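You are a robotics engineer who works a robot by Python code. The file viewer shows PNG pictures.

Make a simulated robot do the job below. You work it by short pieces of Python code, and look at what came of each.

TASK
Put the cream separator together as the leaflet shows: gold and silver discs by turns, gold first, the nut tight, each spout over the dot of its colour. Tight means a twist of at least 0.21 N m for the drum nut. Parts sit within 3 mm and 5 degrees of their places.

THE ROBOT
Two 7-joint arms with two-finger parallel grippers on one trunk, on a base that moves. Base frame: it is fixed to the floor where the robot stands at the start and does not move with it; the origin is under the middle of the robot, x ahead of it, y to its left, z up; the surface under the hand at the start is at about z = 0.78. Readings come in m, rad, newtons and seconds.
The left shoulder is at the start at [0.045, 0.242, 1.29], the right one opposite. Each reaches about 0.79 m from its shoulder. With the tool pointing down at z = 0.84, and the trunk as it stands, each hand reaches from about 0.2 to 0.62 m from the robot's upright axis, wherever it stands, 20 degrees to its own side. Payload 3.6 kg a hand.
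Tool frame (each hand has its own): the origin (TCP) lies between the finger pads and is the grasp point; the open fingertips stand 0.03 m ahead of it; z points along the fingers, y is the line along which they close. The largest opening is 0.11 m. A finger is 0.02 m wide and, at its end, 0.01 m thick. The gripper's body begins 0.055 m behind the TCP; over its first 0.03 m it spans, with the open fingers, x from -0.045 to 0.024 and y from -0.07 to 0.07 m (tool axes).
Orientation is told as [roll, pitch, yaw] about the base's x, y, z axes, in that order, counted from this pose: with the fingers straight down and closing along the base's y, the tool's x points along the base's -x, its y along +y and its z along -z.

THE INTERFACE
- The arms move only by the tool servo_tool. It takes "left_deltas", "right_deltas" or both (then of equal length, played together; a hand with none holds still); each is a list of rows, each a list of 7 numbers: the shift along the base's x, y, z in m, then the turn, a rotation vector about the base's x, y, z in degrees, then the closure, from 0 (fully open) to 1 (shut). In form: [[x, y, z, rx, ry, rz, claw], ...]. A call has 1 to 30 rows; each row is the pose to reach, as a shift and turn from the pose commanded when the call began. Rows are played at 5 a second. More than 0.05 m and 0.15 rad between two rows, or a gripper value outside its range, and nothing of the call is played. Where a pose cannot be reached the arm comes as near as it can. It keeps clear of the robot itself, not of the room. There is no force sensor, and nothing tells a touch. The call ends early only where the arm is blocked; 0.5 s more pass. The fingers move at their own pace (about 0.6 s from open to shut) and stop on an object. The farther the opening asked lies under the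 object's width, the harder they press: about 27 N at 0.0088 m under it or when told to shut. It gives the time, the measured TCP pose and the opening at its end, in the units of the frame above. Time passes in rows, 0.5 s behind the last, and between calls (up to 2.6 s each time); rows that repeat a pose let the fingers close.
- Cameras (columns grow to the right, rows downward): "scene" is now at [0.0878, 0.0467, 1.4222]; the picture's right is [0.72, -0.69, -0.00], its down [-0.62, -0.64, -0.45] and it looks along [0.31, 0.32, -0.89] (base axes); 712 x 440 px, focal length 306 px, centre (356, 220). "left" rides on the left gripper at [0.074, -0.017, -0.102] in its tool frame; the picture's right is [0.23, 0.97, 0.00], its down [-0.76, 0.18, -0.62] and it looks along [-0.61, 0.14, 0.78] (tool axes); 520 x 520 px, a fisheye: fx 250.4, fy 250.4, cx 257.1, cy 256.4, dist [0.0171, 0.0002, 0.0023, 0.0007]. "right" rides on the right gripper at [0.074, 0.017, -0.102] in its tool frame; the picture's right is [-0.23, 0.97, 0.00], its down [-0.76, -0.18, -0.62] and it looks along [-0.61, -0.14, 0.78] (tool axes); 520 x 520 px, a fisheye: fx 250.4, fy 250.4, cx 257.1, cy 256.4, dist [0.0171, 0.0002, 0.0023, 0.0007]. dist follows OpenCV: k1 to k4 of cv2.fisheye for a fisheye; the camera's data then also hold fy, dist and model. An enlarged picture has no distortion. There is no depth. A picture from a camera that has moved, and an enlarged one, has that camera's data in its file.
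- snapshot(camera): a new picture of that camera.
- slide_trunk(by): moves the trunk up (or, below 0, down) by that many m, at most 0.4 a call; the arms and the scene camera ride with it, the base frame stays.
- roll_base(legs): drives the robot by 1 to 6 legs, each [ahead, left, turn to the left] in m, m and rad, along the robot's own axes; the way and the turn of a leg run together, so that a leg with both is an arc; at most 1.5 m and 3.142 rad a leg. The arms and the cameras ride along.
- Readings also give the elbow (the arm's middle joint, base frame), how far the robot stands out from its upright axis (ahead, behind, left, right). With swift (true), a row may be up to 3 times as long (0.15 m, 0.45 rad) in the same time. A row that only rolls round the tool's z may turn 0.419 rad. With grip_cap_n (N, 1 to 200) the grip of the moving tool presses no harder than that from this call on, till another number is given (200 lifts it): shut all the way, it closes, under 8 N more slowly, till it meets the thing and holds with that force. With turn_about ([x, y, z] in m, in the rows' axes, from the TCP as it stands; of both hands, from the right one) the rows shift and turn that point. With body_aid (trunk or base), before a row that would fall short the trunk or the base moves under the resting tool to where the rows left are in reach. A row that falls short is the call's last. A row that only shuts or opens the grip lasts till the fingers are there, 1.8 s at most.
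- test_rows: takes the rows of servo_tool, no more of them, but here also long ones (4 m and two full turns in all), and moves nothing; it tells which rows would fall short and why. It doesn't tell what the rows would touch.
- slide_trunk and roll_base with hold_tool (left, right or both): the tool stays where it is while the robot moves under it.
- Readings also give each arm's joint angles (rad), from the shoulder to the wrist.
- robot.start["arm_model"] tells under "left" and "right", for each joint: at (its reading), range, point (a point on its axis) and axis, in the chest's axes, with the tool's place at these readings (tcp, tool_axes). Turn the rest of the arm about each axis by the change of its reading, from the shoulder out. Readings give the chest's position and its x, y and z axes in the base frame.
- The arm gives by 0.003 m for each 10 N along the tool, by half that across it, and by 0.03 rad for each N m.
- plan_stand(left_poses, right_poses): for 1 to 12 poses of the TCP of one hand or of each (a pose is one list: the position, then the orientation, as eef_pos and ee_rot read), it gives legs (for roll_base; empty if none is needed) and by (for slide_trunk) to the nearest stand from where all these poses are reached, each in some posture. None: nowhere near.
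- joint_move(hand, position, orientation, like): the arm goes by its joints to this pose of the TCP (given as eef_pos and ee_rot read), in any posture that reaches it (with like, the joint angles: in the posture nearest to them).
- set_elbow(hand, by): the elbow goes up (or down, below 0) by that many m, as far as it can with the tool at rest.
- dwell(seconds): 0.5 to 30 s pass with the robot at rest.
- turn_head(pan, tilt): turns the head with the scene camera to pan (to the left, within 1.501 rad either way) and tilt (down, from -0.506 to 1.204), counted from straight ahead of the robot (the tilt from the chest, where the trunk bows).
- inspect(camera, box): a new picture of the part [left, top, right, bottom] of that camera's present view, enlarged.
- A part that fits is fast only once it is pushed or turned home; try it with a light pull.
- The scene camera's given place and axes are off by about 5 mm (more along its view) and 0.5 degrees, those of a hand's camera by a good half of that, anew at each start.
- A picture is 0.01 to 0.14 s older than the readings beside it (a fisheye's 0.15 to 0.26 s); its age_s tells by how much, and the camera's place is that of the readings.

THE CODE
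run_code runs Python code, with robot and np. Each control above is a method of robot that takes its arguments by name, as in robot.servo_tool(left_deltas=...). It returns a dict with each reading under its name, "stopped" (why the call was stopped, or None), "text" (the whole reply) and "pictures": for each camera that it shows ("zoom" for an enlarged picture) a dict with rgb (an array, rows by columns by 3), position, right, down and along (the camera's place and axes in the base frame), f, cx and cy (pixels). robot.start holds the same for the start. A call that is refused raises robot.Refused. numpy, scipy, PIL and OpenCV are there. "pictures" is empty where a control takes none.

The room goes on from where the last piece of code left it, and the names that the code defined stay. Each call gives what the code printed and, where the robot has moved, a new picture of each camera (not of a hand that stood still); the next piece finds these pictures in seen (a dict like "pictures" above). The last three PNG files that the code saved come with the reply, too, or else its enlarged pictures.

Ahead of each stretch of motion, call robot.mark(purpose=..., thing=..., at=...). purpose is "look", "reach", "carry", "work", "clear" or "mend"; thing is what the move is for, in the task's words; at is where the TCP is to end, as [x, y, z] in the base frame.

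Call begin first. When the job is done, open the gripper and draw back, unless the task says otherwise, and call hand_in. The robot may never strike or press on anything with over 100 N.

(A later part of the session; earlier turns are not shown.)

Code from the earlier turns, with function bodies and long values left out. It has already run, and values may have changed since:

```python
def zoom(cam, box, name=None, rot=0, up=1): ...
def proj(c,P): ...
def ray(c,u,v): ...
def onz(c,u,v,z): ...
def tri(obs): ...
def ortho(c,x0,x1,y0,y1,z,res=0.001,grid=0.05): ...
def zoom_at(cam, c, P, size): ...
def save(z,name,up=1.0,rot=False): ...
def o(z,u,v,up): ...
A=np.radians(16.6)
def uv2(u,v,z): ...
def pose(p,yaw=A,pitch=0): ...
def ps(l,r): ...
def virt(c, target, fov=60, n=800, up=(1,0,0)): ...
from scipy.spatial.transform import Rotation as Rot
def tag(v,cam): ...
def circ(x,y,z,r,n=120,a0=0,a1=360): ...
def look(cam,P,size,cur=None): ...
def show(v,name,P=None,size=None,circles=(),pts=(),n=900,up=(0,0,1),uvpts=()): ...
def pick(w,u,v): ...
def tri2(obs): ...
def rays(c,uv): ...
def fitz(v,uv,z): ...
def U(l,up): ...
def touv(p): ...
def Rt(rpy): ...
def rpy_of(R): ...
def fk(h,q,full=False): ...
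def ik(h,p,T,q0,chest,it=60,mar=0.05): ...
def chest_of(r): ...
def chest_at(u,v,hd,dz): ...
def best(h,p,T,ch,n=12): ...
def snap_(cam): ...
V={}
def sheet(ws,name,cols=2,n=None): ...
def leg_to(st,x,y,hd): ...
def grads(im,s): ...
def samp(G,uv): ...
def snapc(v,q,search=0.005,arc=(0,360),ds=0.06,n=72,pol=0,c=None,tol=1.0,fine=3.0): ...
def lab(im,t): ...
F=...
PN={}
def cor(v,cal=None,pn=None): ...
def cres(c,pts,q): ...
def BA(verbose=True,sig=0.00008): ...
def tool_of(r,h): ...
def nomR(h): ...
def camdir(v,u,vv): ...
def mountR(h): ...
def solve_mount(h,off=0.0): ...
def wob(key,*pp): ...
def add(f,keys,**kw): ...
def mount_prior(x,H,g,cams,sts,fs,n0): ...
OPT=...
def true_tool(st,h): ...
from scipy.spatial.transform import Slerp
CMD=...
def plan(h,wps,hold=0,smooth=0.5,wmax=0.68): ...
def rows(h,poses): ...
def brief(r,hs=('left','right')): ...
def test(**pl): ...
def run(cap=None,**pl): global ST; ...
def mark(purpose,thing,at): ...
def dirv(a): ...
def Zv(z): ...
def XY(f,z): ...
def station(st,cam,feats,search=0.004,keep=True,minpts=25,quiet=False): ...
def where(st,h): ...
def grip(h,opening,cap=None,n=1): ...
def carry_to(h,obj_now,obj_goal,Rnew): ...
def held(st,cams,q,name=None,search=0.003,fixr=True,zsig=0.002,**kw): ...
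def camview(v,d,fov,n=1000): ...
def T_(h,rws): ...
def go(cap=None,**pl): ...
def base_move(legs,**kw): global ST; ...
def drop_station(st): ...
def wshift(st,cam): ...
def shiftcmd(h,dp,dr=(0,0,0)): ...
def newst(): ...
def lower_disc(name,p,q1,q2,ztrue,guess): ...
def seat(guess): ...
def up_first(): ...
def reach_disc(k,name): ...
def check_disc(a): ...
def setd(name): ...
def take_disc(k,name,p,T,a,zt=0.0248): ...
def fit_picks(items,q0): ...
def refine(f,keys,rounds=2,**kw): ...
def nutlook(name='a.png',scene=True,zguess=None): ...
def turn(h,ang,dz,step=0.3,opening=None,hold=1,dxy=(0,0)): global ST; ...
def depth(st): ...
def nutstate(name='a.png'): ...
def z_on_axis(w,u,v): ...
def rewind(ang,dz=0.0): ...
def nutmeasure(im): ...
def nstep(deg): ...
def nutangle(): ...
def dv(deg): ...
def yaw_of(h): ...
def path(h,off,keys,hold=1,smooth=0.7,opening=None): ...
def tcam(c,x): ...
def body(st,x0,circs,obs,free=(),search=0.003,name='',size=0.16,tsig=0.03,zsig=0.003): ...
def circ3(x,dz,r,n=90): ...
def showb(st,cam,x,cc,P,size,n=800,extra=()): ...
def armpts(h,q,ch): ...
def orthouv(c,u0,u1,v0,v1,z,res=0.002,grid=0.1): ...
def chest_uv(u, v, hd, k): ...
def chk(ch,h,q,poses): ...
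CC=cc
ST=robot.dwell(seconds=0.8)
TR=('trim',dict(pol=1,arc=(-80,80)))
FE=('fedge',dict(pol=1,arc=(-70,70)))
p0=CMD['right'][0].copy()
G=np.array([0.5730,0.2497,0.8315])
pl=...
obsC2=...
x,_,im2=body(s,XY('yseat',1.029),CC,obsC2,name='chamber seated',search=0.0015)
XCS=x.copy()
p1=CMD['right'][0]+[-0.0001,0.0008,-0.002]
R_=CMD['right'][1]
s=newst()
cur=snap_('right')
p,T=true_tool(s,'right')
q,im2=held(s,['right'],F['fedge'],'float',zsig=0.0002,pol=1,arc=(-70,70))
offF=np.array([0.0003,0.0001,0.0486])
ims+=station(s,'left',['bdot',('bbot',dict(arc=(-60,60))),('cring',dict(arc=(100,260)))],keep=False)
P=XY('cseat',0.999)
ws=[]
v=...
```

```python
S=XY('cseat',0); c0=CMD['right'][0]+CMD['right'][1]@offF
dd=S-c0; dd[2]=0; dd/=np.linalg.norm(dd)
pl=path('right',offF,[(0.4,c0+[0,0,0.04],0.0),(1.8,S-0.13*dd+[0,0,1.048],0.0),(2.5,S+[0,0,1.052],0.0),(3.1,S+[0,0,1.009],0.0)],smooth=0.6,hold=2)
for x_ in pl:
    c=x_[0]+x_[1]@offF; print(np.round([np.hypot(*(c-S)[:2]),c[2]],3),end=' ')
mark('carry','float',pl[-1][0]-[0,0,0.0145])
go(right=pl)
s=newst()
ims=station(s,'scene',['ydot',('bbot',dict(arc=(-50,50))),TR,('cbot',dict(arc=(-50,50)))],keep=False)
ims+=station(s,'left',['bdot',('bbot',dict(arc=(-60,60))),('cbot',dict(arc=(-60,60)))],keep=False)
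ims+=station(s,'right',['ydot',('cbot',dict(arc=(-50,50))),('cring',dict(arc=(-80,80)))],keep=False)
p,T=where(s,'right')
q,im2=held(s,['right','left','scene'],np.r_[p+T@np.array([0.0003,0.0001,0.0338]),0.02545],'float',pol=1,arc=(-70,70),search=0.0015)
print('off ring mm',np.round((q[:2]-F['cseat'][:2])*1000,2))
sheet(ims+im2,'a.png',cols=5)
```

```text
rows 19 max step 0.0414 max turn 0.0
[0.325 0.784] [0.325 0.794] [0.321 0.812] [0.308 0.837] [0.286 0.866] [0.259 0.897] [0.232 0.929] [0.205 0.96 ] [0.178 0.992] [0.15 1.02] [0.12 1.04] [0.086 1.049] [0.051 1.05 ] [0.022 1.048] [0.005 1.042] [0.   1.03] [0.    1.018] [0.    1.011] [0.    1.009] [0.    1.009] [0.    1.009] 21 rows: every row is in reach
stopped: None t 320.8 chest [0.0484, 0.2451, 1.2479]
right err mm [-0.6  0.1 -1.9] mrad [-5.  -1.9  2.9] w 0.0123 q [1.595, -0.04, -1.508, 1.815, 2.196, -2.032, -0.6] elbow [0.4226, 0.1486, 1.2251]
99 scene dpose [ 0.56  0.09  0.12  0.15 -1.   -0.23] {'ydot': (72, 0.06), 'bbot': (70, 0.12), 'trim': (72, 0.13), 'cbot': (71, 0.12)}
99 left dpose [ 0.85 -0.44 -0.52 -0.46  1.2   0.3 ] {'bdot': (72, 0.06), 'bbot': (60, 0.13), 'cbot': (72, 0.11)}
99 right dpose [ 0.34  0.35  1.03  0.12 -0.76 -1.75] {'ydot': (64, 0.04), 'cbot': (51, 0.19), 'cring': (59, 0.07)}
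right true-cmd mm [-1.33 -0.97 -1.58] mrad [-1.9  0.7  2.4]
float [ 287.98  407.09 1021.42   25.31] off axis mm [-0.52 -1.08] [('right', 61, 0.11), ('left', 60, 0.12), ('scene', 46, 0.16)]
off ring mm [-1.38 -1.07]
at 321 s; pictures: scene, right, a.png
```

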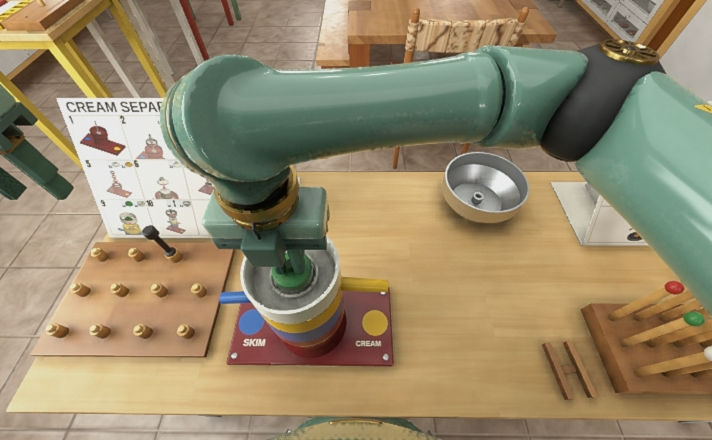

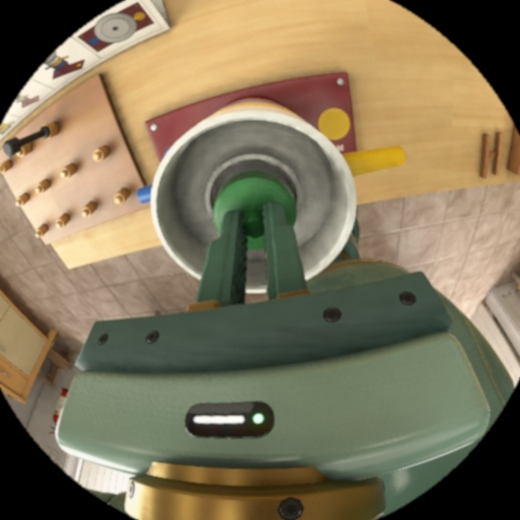

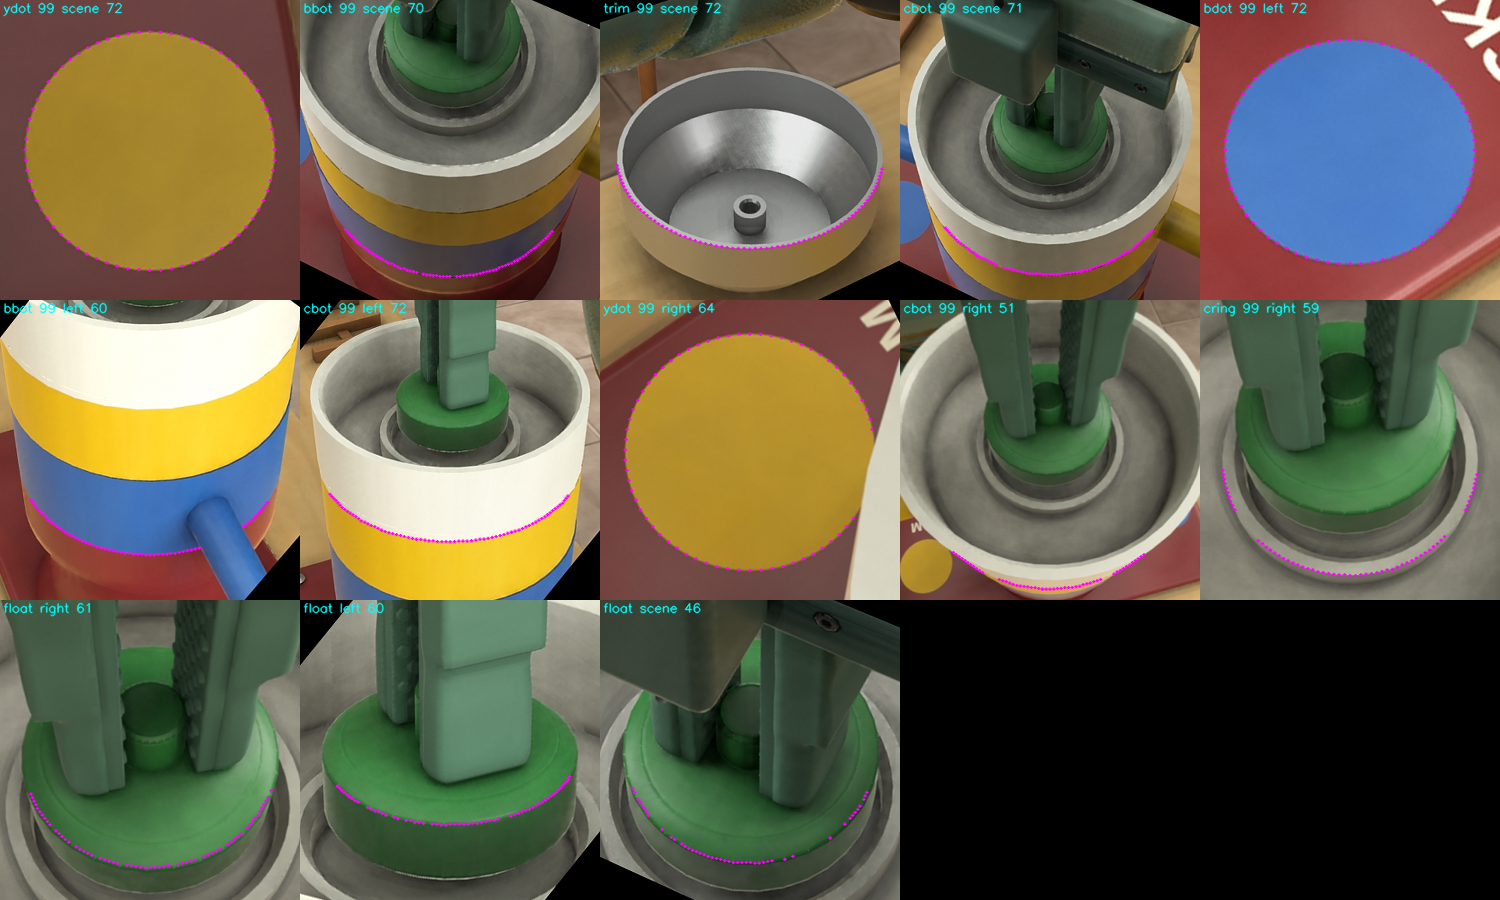

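```python
p0=CMD['right'][0].copy(); dxy=np.array([0.0010,0.0010,0])
pl=plan('right',[(p0+dxy+[0,0,-0.003],None,None,0.02),(p0+dxy+[0,0,-0.0124],None,None,0.025)],hold=1)
mark('carry','float',pl[-1][0])
go(right=pl)
s=newst()
ims=station(s,'left',['bdot',('bbot',dict(arc=(-60,60))),('cbot',dict(arc=(-60,60)))],keep=False)
ims+=station(s,'right',['ydot',('cring',dict(arc=(-80,80)))],keep=False)
p,T=where(s,'right')
q,im2=held(s,['right','left'],np.r_[p+T@np.array([0.0003,0.0001,0.0338]),0.02545],'float',pol=1,arc=(-70,70),search=0.0015)
print('off ring mm',np.round((q[:2]-F['cseat'][:2])*1000,2))
sheet(ims+im2,'a.png',cols=4)
Vv=uv2(0,1,0)
Rtk=Rot.from_rotvec(-0.2*Vv).as_matrix()@Rt([0,0,A+np.pi])
Gt=XY('tboss',0.7975)-0.03*Rtk[:,2]+uv2(0.0012,0,0); print(Gt,touv(Gt),Rtk[:,2])
offT=Rtk.T@(XY('tboss',0.7805)-Gt)
seq=[[CMD['right'][0]+[0,0,0.05],CMD['right'][1],0.03],[uv2(0.55,0.1,1.05),Rtk,0.044],[Gt+[0,0,0.09],Rtk,0.044],[Gt,Rtk,0.044],[Gt+[0,0,0.06],Rtk,0.0]]
for c,yw in((uv2(0.55,0.12,1.03),0.5),(XY('cseat',1.055),0.9),(XY('cseat',1.0215),0.9)):
    R=Rot.from_euler('z',yw).as_matrix()@Rtk; seq.append([c-R@offT,R,0.0])
test(right=seq)
ch=(np.array(ST['chest position']),np.array(ST['chest axes']).T); q_=np.array(ST['right_joint angles'])
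for x_ in seq:
    q_,e=ik('right',x_[0],x_[1],q_,ch,it=200); P=armpts('right',q_,ch)
    print(np.round(touv(x_[0]),3),'elbow',np.round(touv(P[3]),3),'wrist',np.round(touv(P[5]),3),np.round(q_,2),round(e,4))
```

```text
7 rows: every row is in reach
stopped: None t 322.3 chest [0.0484, 0.2452, 1.2479]
right err mm [-0.  -0.3 -1.9] mrad [-5.  -1.9  2.9] w 0.0123 q [1.567, -0.042, -1.52, 1.803, 2.161, -2.025, -0.616] elbow [0.42, 0.1527, 1.2175]
100 left dpose [ 0.97 -0.45 -0.65 -0.4   1.2   0.25] {'bdot': (72, 0.06), 'bbot': (60, 0.13), 'cbot': (72, 0.12)}
100 right dpose [ 1.07  1.11  1.19 -0.41 -1.14 -2.38] {'ydot': (72, 0.05), 'cring': (63, 0.06)}
right true-cmd mm [ 0.21 -0.36 -0.03] mrad [-1.5  0.8  1.8]
float [ 290.15  408.67 1010.23   25.44] off axis mm [1.64 0.5 ] [('right', 62, 0.07), ('left', 49, 0.08)]
off ring mm [0.78 0.51]
[0.68   0.137  0.8269] [ 0.6908 -0.063   0.8269] [ 0.1904  0.0568 -0.9801]
8 rows: every row is in reach
[0.395 0.309 1.095] elbow [0.449 0.027 1.256] wrist [0.395 0.309 1.285] [ 1.69 -0.05 -1.46  1.8   2.31 -2.05 -0.59] 0.0
[0.55 0.1  1.05] elbow [ 0.41  -0.166  1.184] wrist [0.512 0.1   1.236] [ 1.41  0.58 -1.29  1.92  1.95 -2.12 -1.14] 0.0001
[ 0.691 -0.063  0.917] elbow [ 0.383 -0.167  1.115] wrist [ 0.653 -0.063  1.103] [ 1.12  0.58 -1.02  1.15  1.48 -1.68 -2.17] 0.0
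[ 0.691 -0.063  0.827] elbow [ 0.382 -0.134  1.084] wrist [ 0.653 -0.063  1.013] [ 1.02  0.46 -1.03  0.9   1.32 -1.41 -2.38] 0.0
[ 0.691 -0.063  0.887] elbow [ 0.381 -0.157  1.102] wrist [ 0.653 -0.063  1.073] [ 1.07  0.54 -1.    1.08  1.42 -1.6  -2.23] 0.0
[0.546 0.118 1.076] elbow [ 0.411 -0.155  1.17 ] wrist [0.513 0.1   1.263] [ 1.35  0.54 -1.12  1.92  2.04 -2.22 -1.6 ] 0.0001
[0.391 0.305 1.101] elbow [0.447 0.011 1.201] wrist [0.367 0.275 1.288] [ 1.5   0.   -1.3   1.99  2.14 -2.23 -1.32] 0.0
[0.391 0.305 1.068] elbow [0.441 0.008 1.169] wrist [0.367 0.275 1.254] [ 1.4   0.01 -1.34  2.    2.03 -2.23 -1.35] 0.0
at 322 s; pictures: scene, right, a.png
```

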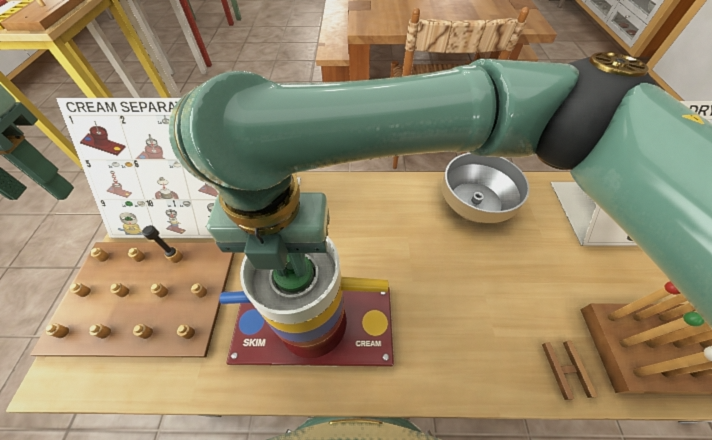

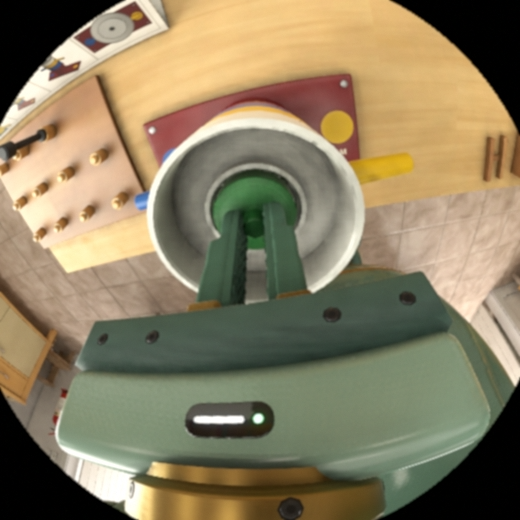

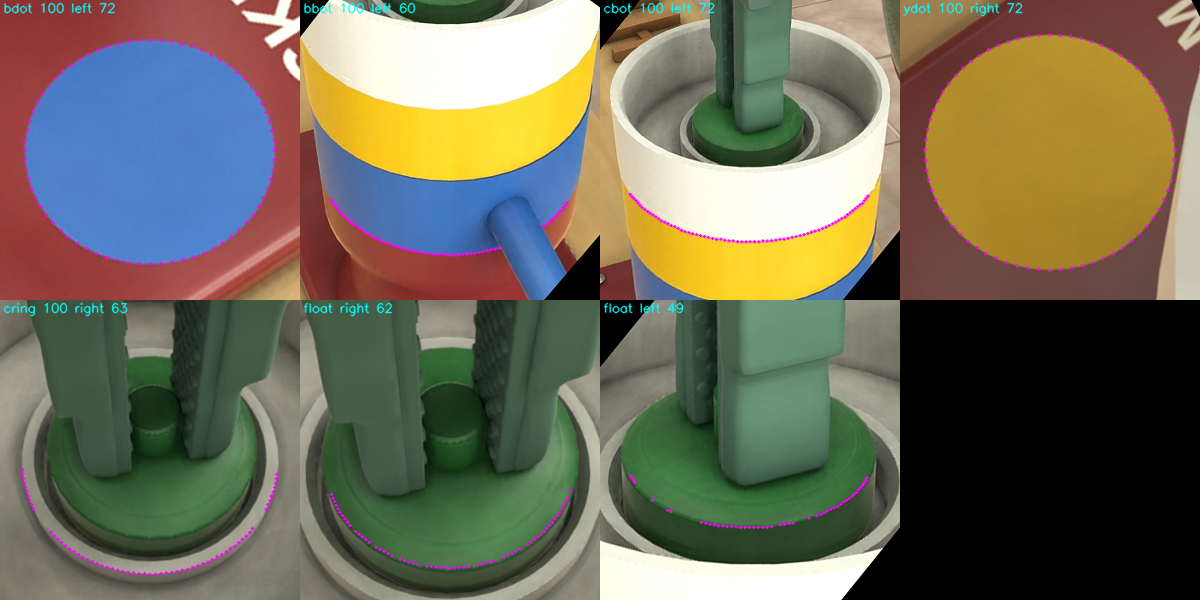

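```python
p0=CMD['right'][0].copy()
mark('clear','float',p0)
grip('right',0.03)
Rmid=Slerp([0,1],Rot.from_matrix([CMD['right'][1],Rtk]))(0.5).as_matrix()
Gt2=Gt+[0,0.0008,0.0005]
pl=plan('right',[(p0+[0,0,0.05],None,None,0.11),(uv2(0.53,0.14,1.07),Rmid,0.044,0.22),(Gt2+[0,0,0.095],Rtk,None,0.22),(Gt2,None,None,0.1)],hold=1)
mark('reach','tank',Gt2)
go(right=pl)
s=newst()
ims=station(s,'scene',['ydot',('bbot',dict(arc=(-50,50))),'cring',('cbot',dict(arc=(-50,50)))],keep=False)
ims+=station(s,'left',['bdot',('bbot',dict(arc=(-60,60))),('cbot',dict(arc=(-60,60)))],keep=False)
ims+=station(s,'right',[('tboss',dict(pol=1))],keep=False)
p,T=where(s,'right'); print('boss top in tool',np.round(T.T@(F['tboss'][:3]-p)*1000,2),'wanted',np.round(Rtk.T@(F['tboss'][:3]-Gt)*1000,2))
q,im2=held(s,['scene','left'],np.r_[XY('cseat',1.0095),0.02545],'float seated',pol=1,arc=(-70,70),search=0.002)
print('off ring mm',np.round((q[:2]-F['cseat'][:2])*1000,2)); FLS=q.copy()
sheet(ims+im2,'a.png',cols=5)
P=F['tboss'][:3]; ws=[]
for cam,sz in(('scene',0.25),('right',0.09),('left',0.25)):
    v=look(cam,P+[0,0,0.02*(sz>0.1)],sz,V[s,cam,'all']); v['st']=(s,cam); ws.append(show(v,None,P+[0,0,0.02*(sz>0.1)],sz,n=600))
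sheet(ws,'b.png',cols=3)
```

```text
stopped: None t 322.9 chest [0.0484, 0.2451, 1.2479]
right err mm [-0.4 -0.6 -1.4] mrad [-5.6  0.   2.9] w 0.0293 q [1.566, -0.044, -1.522, 1.803, 2.161, -2.025, -0.616] elbow [0.4198, 0.1528, 1.2146]
23 rows: every row is in reach
stopped: None t 327.6 chest [0.048, 0.2443, 1.2453]
right err mm [ 0.1 -1.  -1.2] mrad [-1.2  0.7  3.7] w 0.0436 q [1.038, 0.476, -1.054, 0.913, 1.346, -1.408, -2.365] elbow [0.401, -0.0235, 1.0831]
101 scene dpose [ 0.38  0.32 -0.29  0.59 -0.26  1.11] {'ydot': (72, 0.05), 'bbot': (70, 0.1), 'cring': (72, 0.05), 'cbot': (72, 0.13)}
101 left dpose [ 0.92 -0.41 -0.6  -0.37  1.12  0.03] {'bdot': (72, 0.05), 'bbot': (60, 0.11), 'cbot': (72, 0.12)}
101 right dpose [-0.49  2.77  0.11 -0.54 -0.24 -0.03] {'tboss': (41, 0.04)}
right true-cmd mm [-2.22 -0.58  1.32] mrad [0.5 1.1 2.8]
boss top in tool [ 2.95  0.88 19.86] wanted [ 1.28 -0.   17.67]
float seated [ 290.47  408.9  1008.92   25.45] off axis mm [1.96 0.72] [('scene', 51, 0.1), ('left', 70, 0.08)]
off ring mm [1.1  0.73]
at 328 s; pictures: scene, right, a.png, b.png
```

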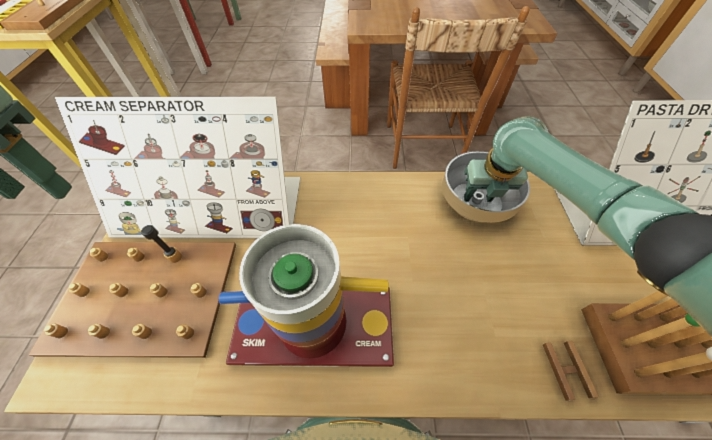

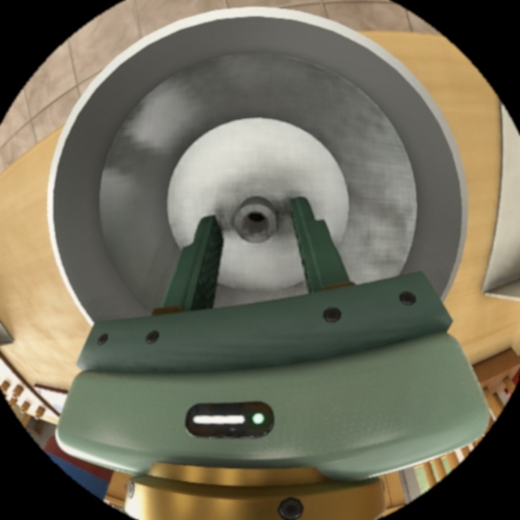

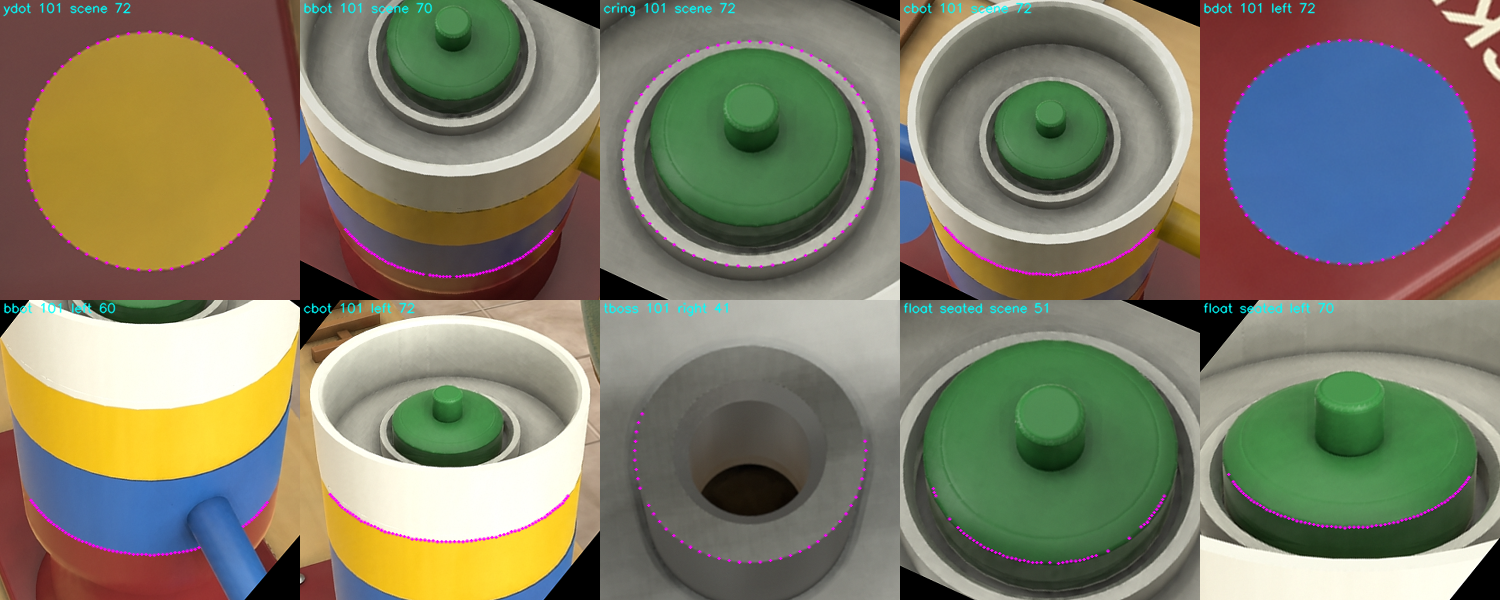

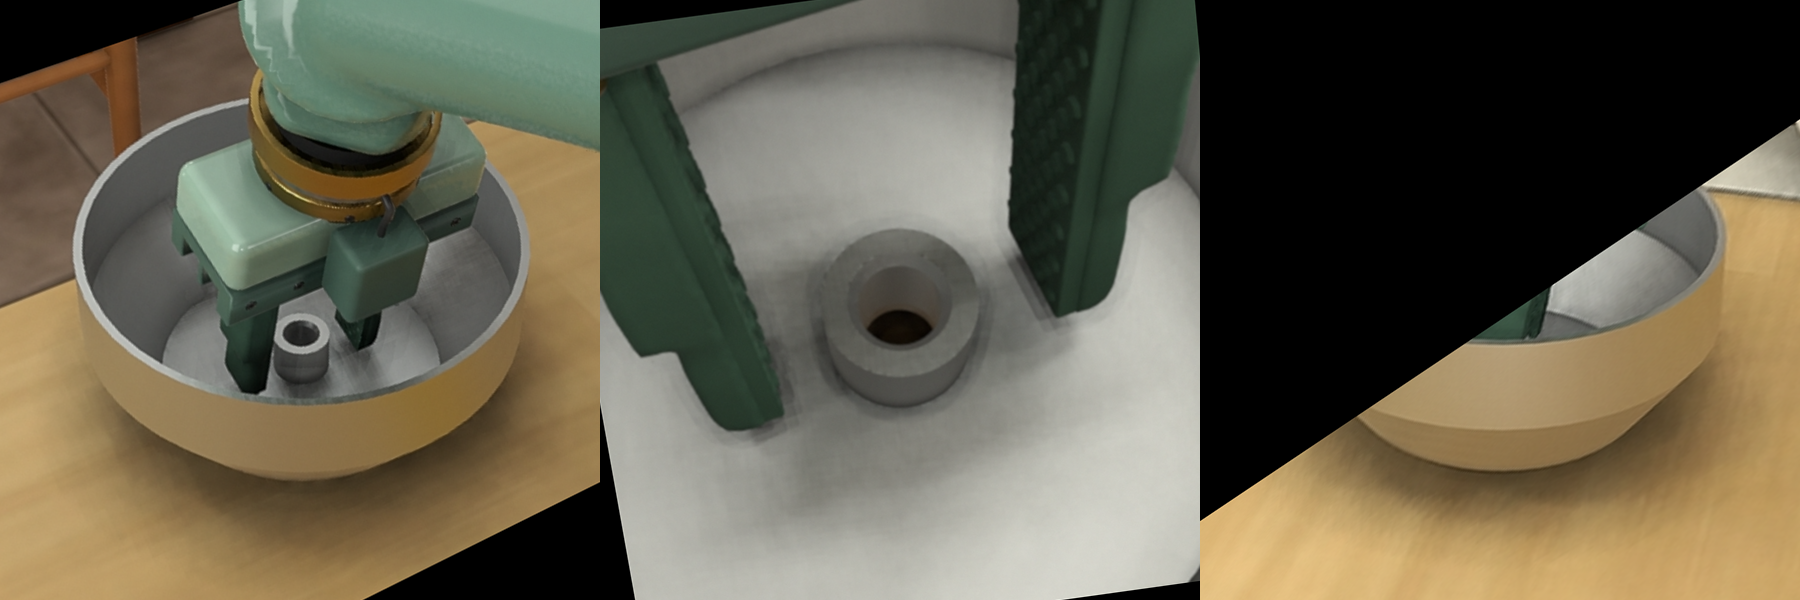

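```python
ims=station(s,'right',[('tboss',dict(pol=1,arc=(-100,100))),('trim',dict(arc=(-110,110),pol=1))],keep=False)
p,T=where(s,'right'); print('boss top in tool',np.round(T.T@(F['tboss'][:3]-p)*1000,2),'wanted',np.round(Rtk.T@(F['tboss'][:3]-Gt)*1000,2))
print('move needed mm',np.round((Gt-p)*1000,2))
sheet(ims,'a.png',cols=2)
```

```text
101 right dpose [-0.52  2.81 -0.02 -0.53 -0.25 -0.03] {'tboss': (66, 0.03)}
right true-cmd mm [-2.2  -0.55  1.45] mrad [0.5 1.1 2.8]
boss top in tool [ 2.9   0.9  19.98] wanted [ 1.28 -0.   17.67]
move needed mm [ 2.2  -0.25 -1.95]
at 328 s; pictures: a.png
```

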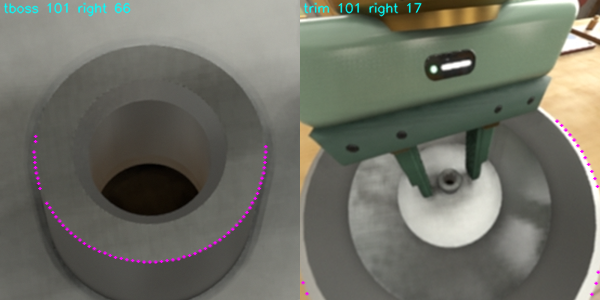

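```python
p1=CMD['right'][0]+[0.0017,-0.0002,-0.0024]; R_=CMD['right'][1]
run(right=[[p1,R_,0.038],[p1,R_,0.0]])
s=newst()
ims=station(s,'scene',['ydot',('bbot',dict(arc=(-50,50))),'cring',('cbot',dict(arc=(-50,50)))],keep=False)
ims+=station(s,'left',['bdot',('bbot',dict(arc=(-60,60))),('cbot',dict(arc=(-60,60)))],keep=False)
P=XY('trim',0.82); ws=[]
for cam,sz in(('scene',0.22),('left',0.22)):
    v=look(cam,P,sz,V[s,cam,'all']); v['st']=(s,cam); ws.append(show(v,None,P,sz,n=800,circles=[F['trim'],np.r_[XY('trim',0.835),0.0918],np.r_[XY('trim',0.7875),0.0628]]))
sheet(ws,'b.png',cols=2)
```

```text
stopped: None t 328.3 chest [0.0475, 0.2442, 1.2454]
right err mm [-0.8 -1.4 -0.9] mrad [-0.3  1.   1.9] w 0.0236 q [1.04, 0.466, -1.054, 0.89, 1.342, -1.398, -2.379] elbow [0.4065, -0.024, 1.0811]
102 scene dpose [ 0.41  0.25 -0.25  0.49 -0.14  1.16] {'ydot': (72, 0.06), 'bbot': (72, 0.1), 'cring': (72, 0.05), 'cbot': (72, 0.13)}
102 left dpose [ 0.82 -0.23 -0.71 -0.16  1.11  0.28] {'bdot': (72, 0.05), 'bbot': (60, 0.11), 'cbot': (72, 0.11)}
at 328 s; pictures: scene, right, b.png
```

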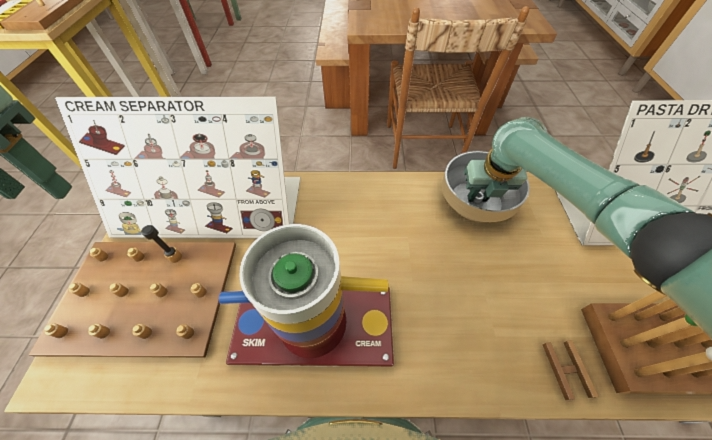

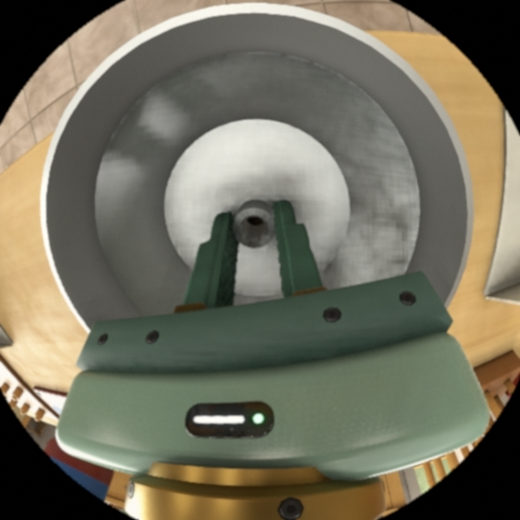

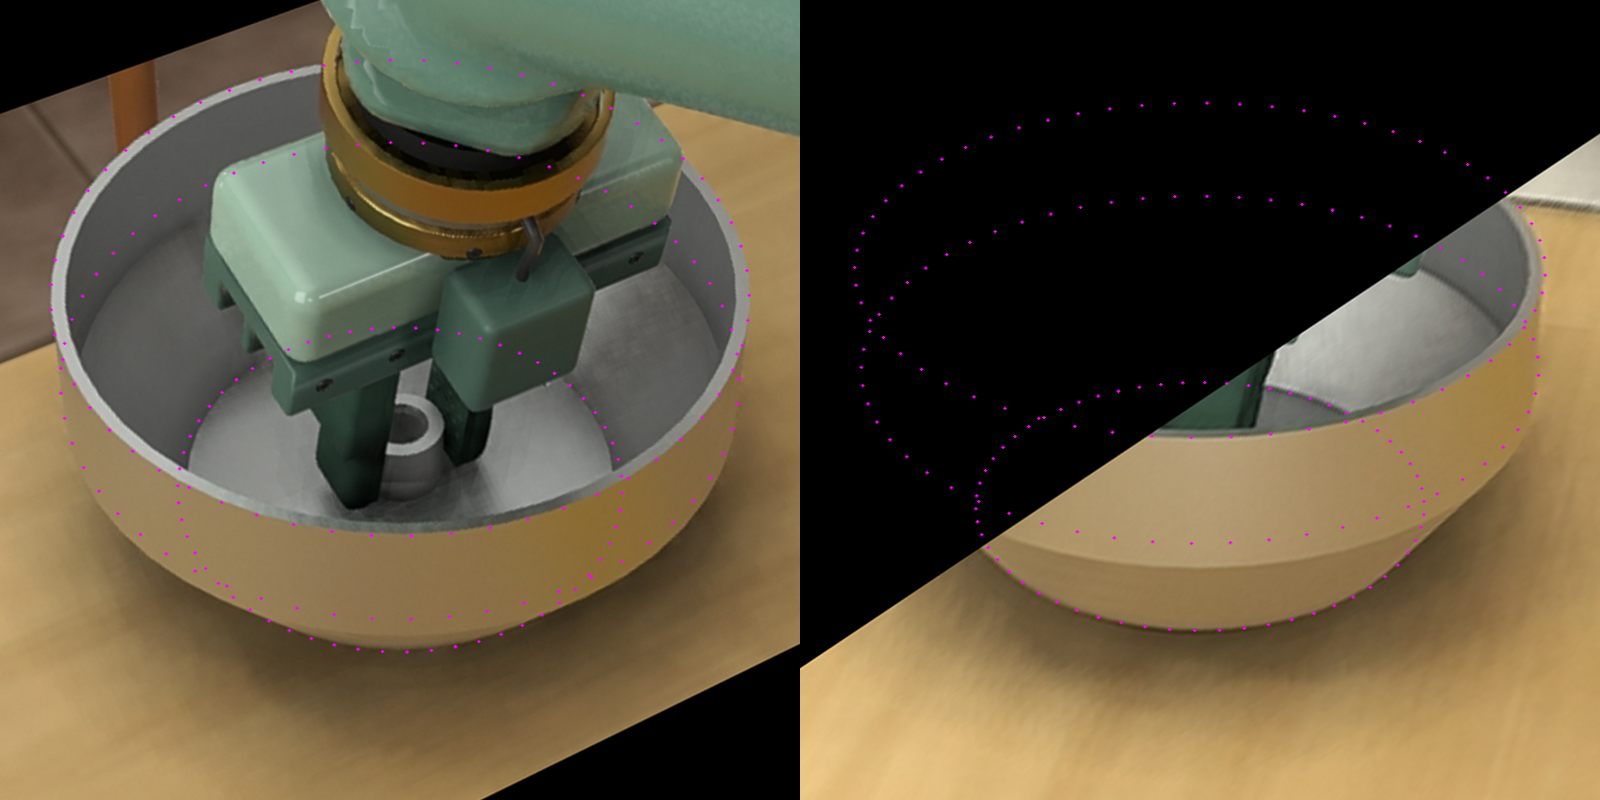

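```python
shiftcmd('right',(-1.0,-0.5,0.3))
offT=CMD['right'][1].T@(XY('trim',0.7805)-CMD['right'][0]); print(offT)
S=XY('cseat',0)+[-0.0003,0,0]; c0=CMD['right'][0]+CMD['right'][1]@offT
dd=S-c0; dd[2]=0; dd/=np.linalg.norm(dd)
pl=path('right',offT,[(0.6,c0+[0,0,0.045],0.0),(2.5,S-0.19*dd+[0,0,1.050],0.55),(3.7,S+[0,0,1.060],0.9),(4.1,S+[0,0,1.043],0.9)],smooth=0.7,hold=2)
for x_ in pl:
    c=x_[0]+x_[1]@offT; print(np.round([np.hypot(*(c-S)[:2]),c[2]],3),end=' ')
mark('carry','tank',pl[-1][0]-[0,0,0.021])
go(right=pl)
s=newst()
ims=station(s,'scene',['ydot',('bbot',dict(arc=(-50,50))),('cbot',dict(arc=(-50,50)))],keep=False)
ims+=station(s,'left',['bdot',('bbot',dict(arc=(-60,60))),('cbot',dict(arc=(-60,60)))],keep=False)
sheet(ims,'a.png',cols=6)
P=XY('cseat',1.07); ws=[]
for cam in('scene','left'):
    v=look(cam,P,0.25,V[s,cam,'all']); v['st']=(s,cam); ws.append(show(v,None,P,0.25,n=900,circles=[np.r_[XY('cseat',1.043+0.0853),0.0918],np.r_[XY('cseat',1.050),0.0628]]))
sheet(ws,'b.png',cols=2)
```

```text
[-0.0049 -0.0001  0.0447]
rows 24 max step 0.0383 max turn 0.058
[0.479 0.783] [0.479 0.789] [0.479 0.8  ] [0.474 0.816] [0.461 0.834] [0.44  0.855] [0.41  0.879] [0.38  0.902] [0.35  0.926] [0.319 0.95 ] [0.289 0.973] [0.258 0.997] [0.228 1.02 ] [0.197 1.037] [0.166 1.048] [0.135 1.053] [0.103 1.055] [0.071 1.056] [0.041 1.058] [0.018 1.056] [0.005 1.052] [0.    1.048] [0.    1.044] [0.    1.043] [0.    1.043] [0.    1.043] 26 rows: every row is in reach
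stopped: None t 333.6 chest [0.0473, 0.2448, 1.2469]
right err mm [ 1.4  0.4 -2.1] mrad [-1.9  0.7 -1.1] w 0.0236 q [1.529, 0.023, -1.372, 1.99, 2.068, -2.112, -1.391] elbow [0.4266, 0.1327, 1.2057]
103 scene dpose [ 0.49  0.44  0.19  0.76 -0.52  0.37] {'ydot': (72, 0.05), 'bbot': (69, 0.1), 'cbot': (64, 0.12)}
103 left dpose [ 0.87 -0.28 -0.59 -0.11  1.27 -0.01] {'bdot': (72, 0.05), 'bbot': (60, 0.09), 'cbot': (72, 0.11)}
at 334 s; pictures: scene, right, a.png, b.png
```

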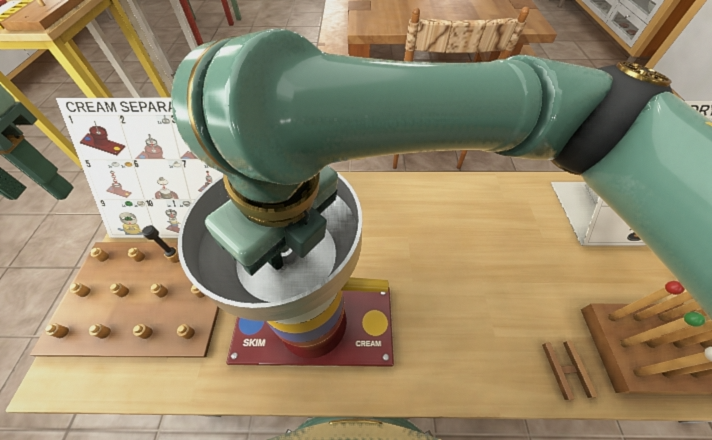

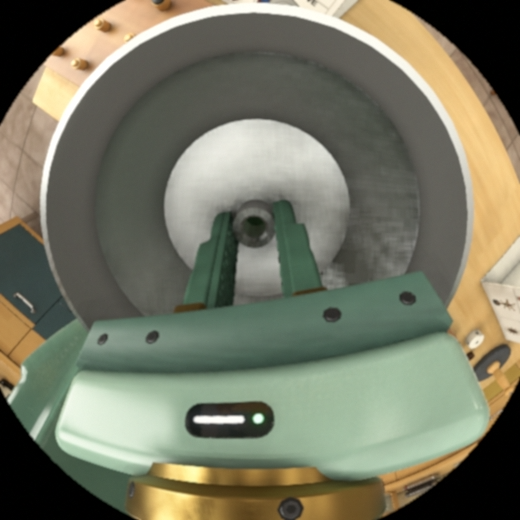

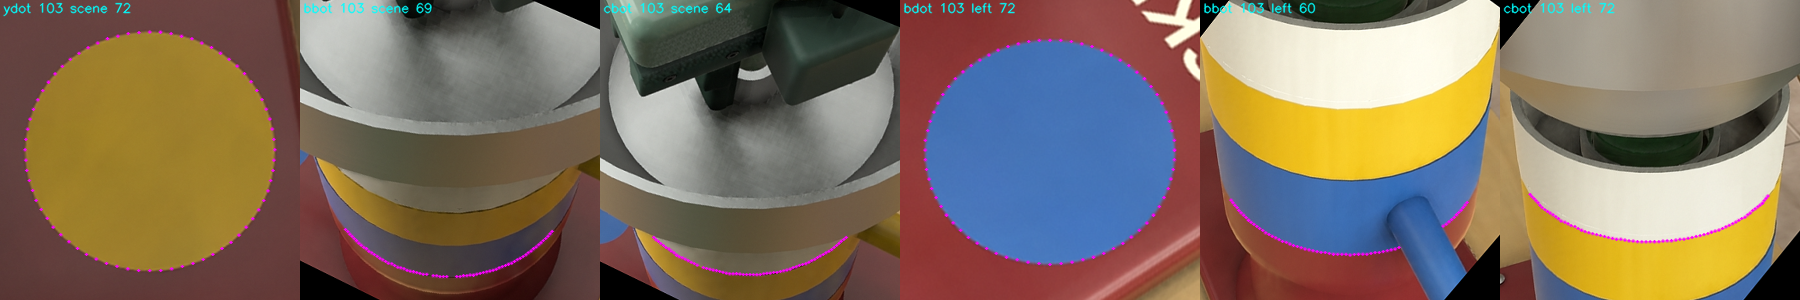

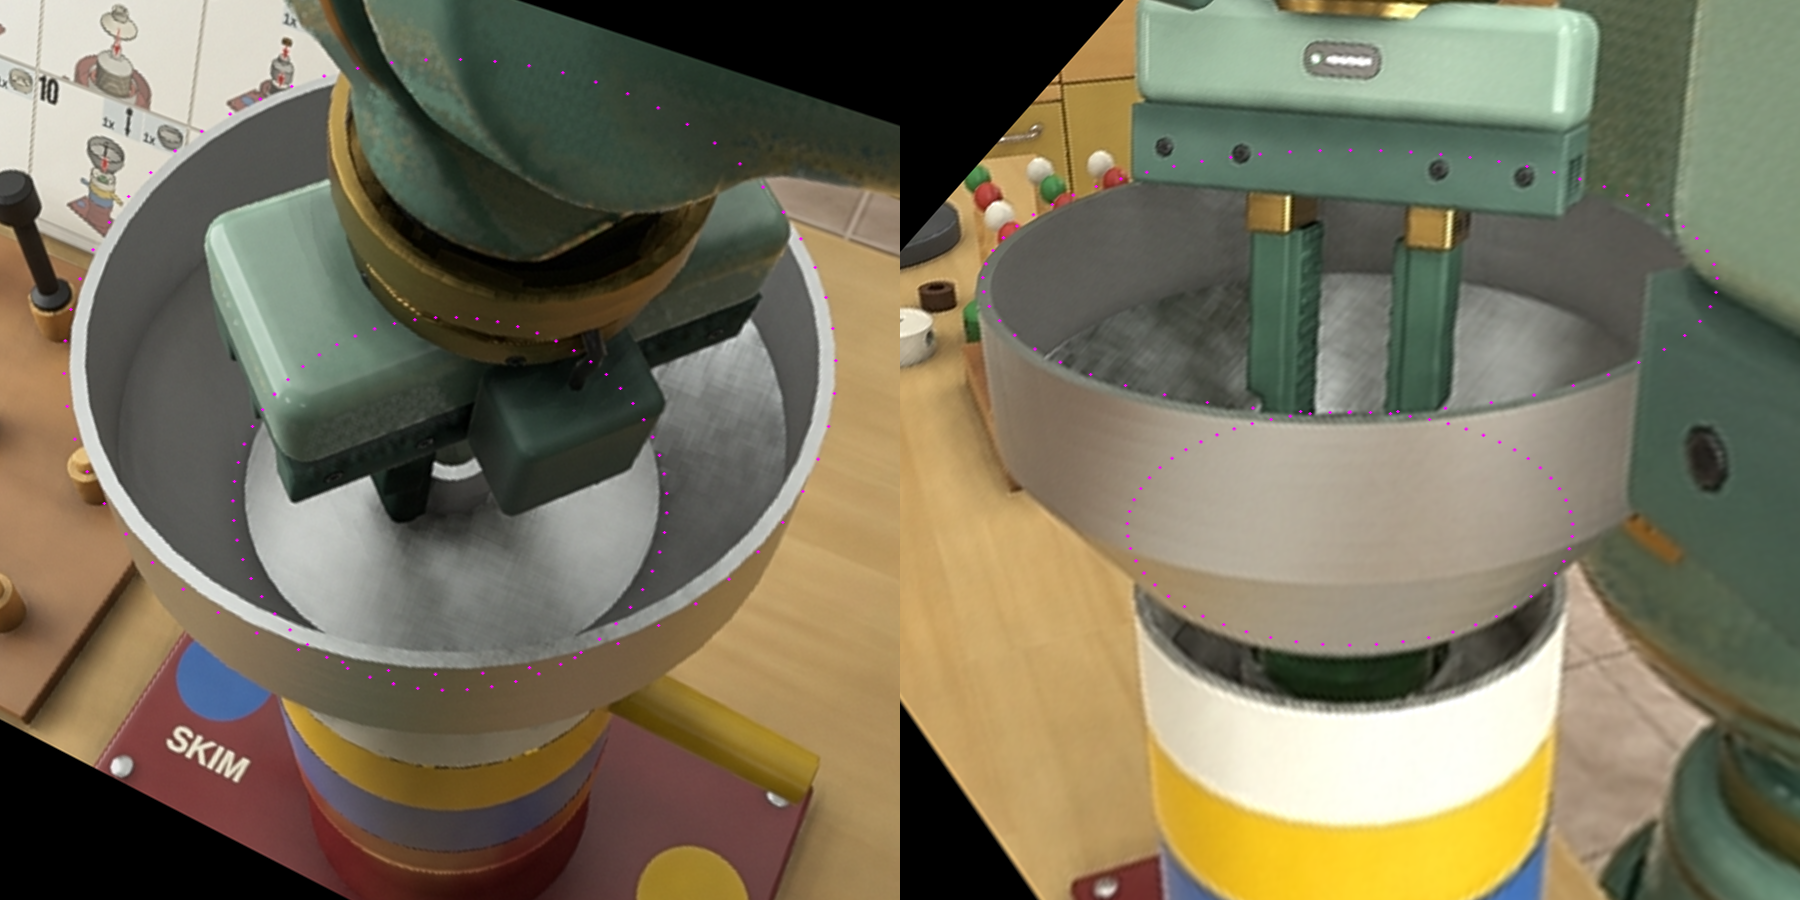

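```python
TCc={'rim':(0,0.09175),'rimin':(0,0.0880),'floor':(-0.0736,0.0596),'sh':(-0.0783,0.0628),'knee':(-0.038,0.09175)}
obsT=[('scene','rimin',dict(arc=(-130,110),pol=-1)),('scene','rim',dict(arc=(-120,110),pol=1)),('scene','floor',dict(arc=(-110,110),pol=1)),('left','rimin',dict(arc=(-110,-30),pol=-1)),('left','rim',dict(arc=(-170,-100))),('left','sh',dict(arc=(-45,45),pol=1)),('left','knee',dict(arc=(-35,35),pol=1)),('scene','knee',dict(arc=(-40,-15))),('scene','knee',dict(arc=(25,40)))]
x,cc,ims=body(s,XY('cseat',1.127),TCc,obsT,free=[('rimin',1),('floor',0),('floor',1),('sh',0),('knee',0)],name='tank',search=0.002)
R_=Rot.from_rotvec([x[3],x[4],0]).as_matrix(); b=x[:3]+R_@[0,0,-0.0853]; print('underside',np.round(b*1000,2),'off chamber',np.round((b[:2]-F['cseat'][:2])*1000,2))
sheet(ims,'a.png',cols=5)
ws=[showb(s,cam,x,cc,x[:3]-[0,0,0.05],0.23,n=900) for cam in('scene','left')]
sheet(ws,'b.png',cols=2)
```

```text
tank xyz [ 291.29  409.27 1126.3 ] off axis [2.78 1.09] tilt mrad [-0.  -0.4] sd [0.05 0.04 0.08 1.11 1.17 0.05 0.32 0.07 0.14 0.13]
   {'rim': [0.0, 91.75], 'rimin': [0.0, 88.2], 'floor': [-74.92, 59.87], 'sh': [-78.67, 62.8], 'knee': [-37.9, 91.75]} [('scene', 'rimin', 65, 0.11), ('scene', 'rim', 68, 0.11), ('scene', 'floor', 52, 0.1), ('left', 'rimin', 58, 1.11), ('left', 'rim', 40, 0.31), ('left', 'sh', 69, 0.39), ('left', 'knee', 72, 0.22), ('scene', 'knee', 71, 0.11), ('scene', 'knee', 71, 0.11)]
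underside [ 291.32  409.26 1041.  ] off chamber [1.95 1.1 ]
at 334 s; pictures: a.png, b.png
```

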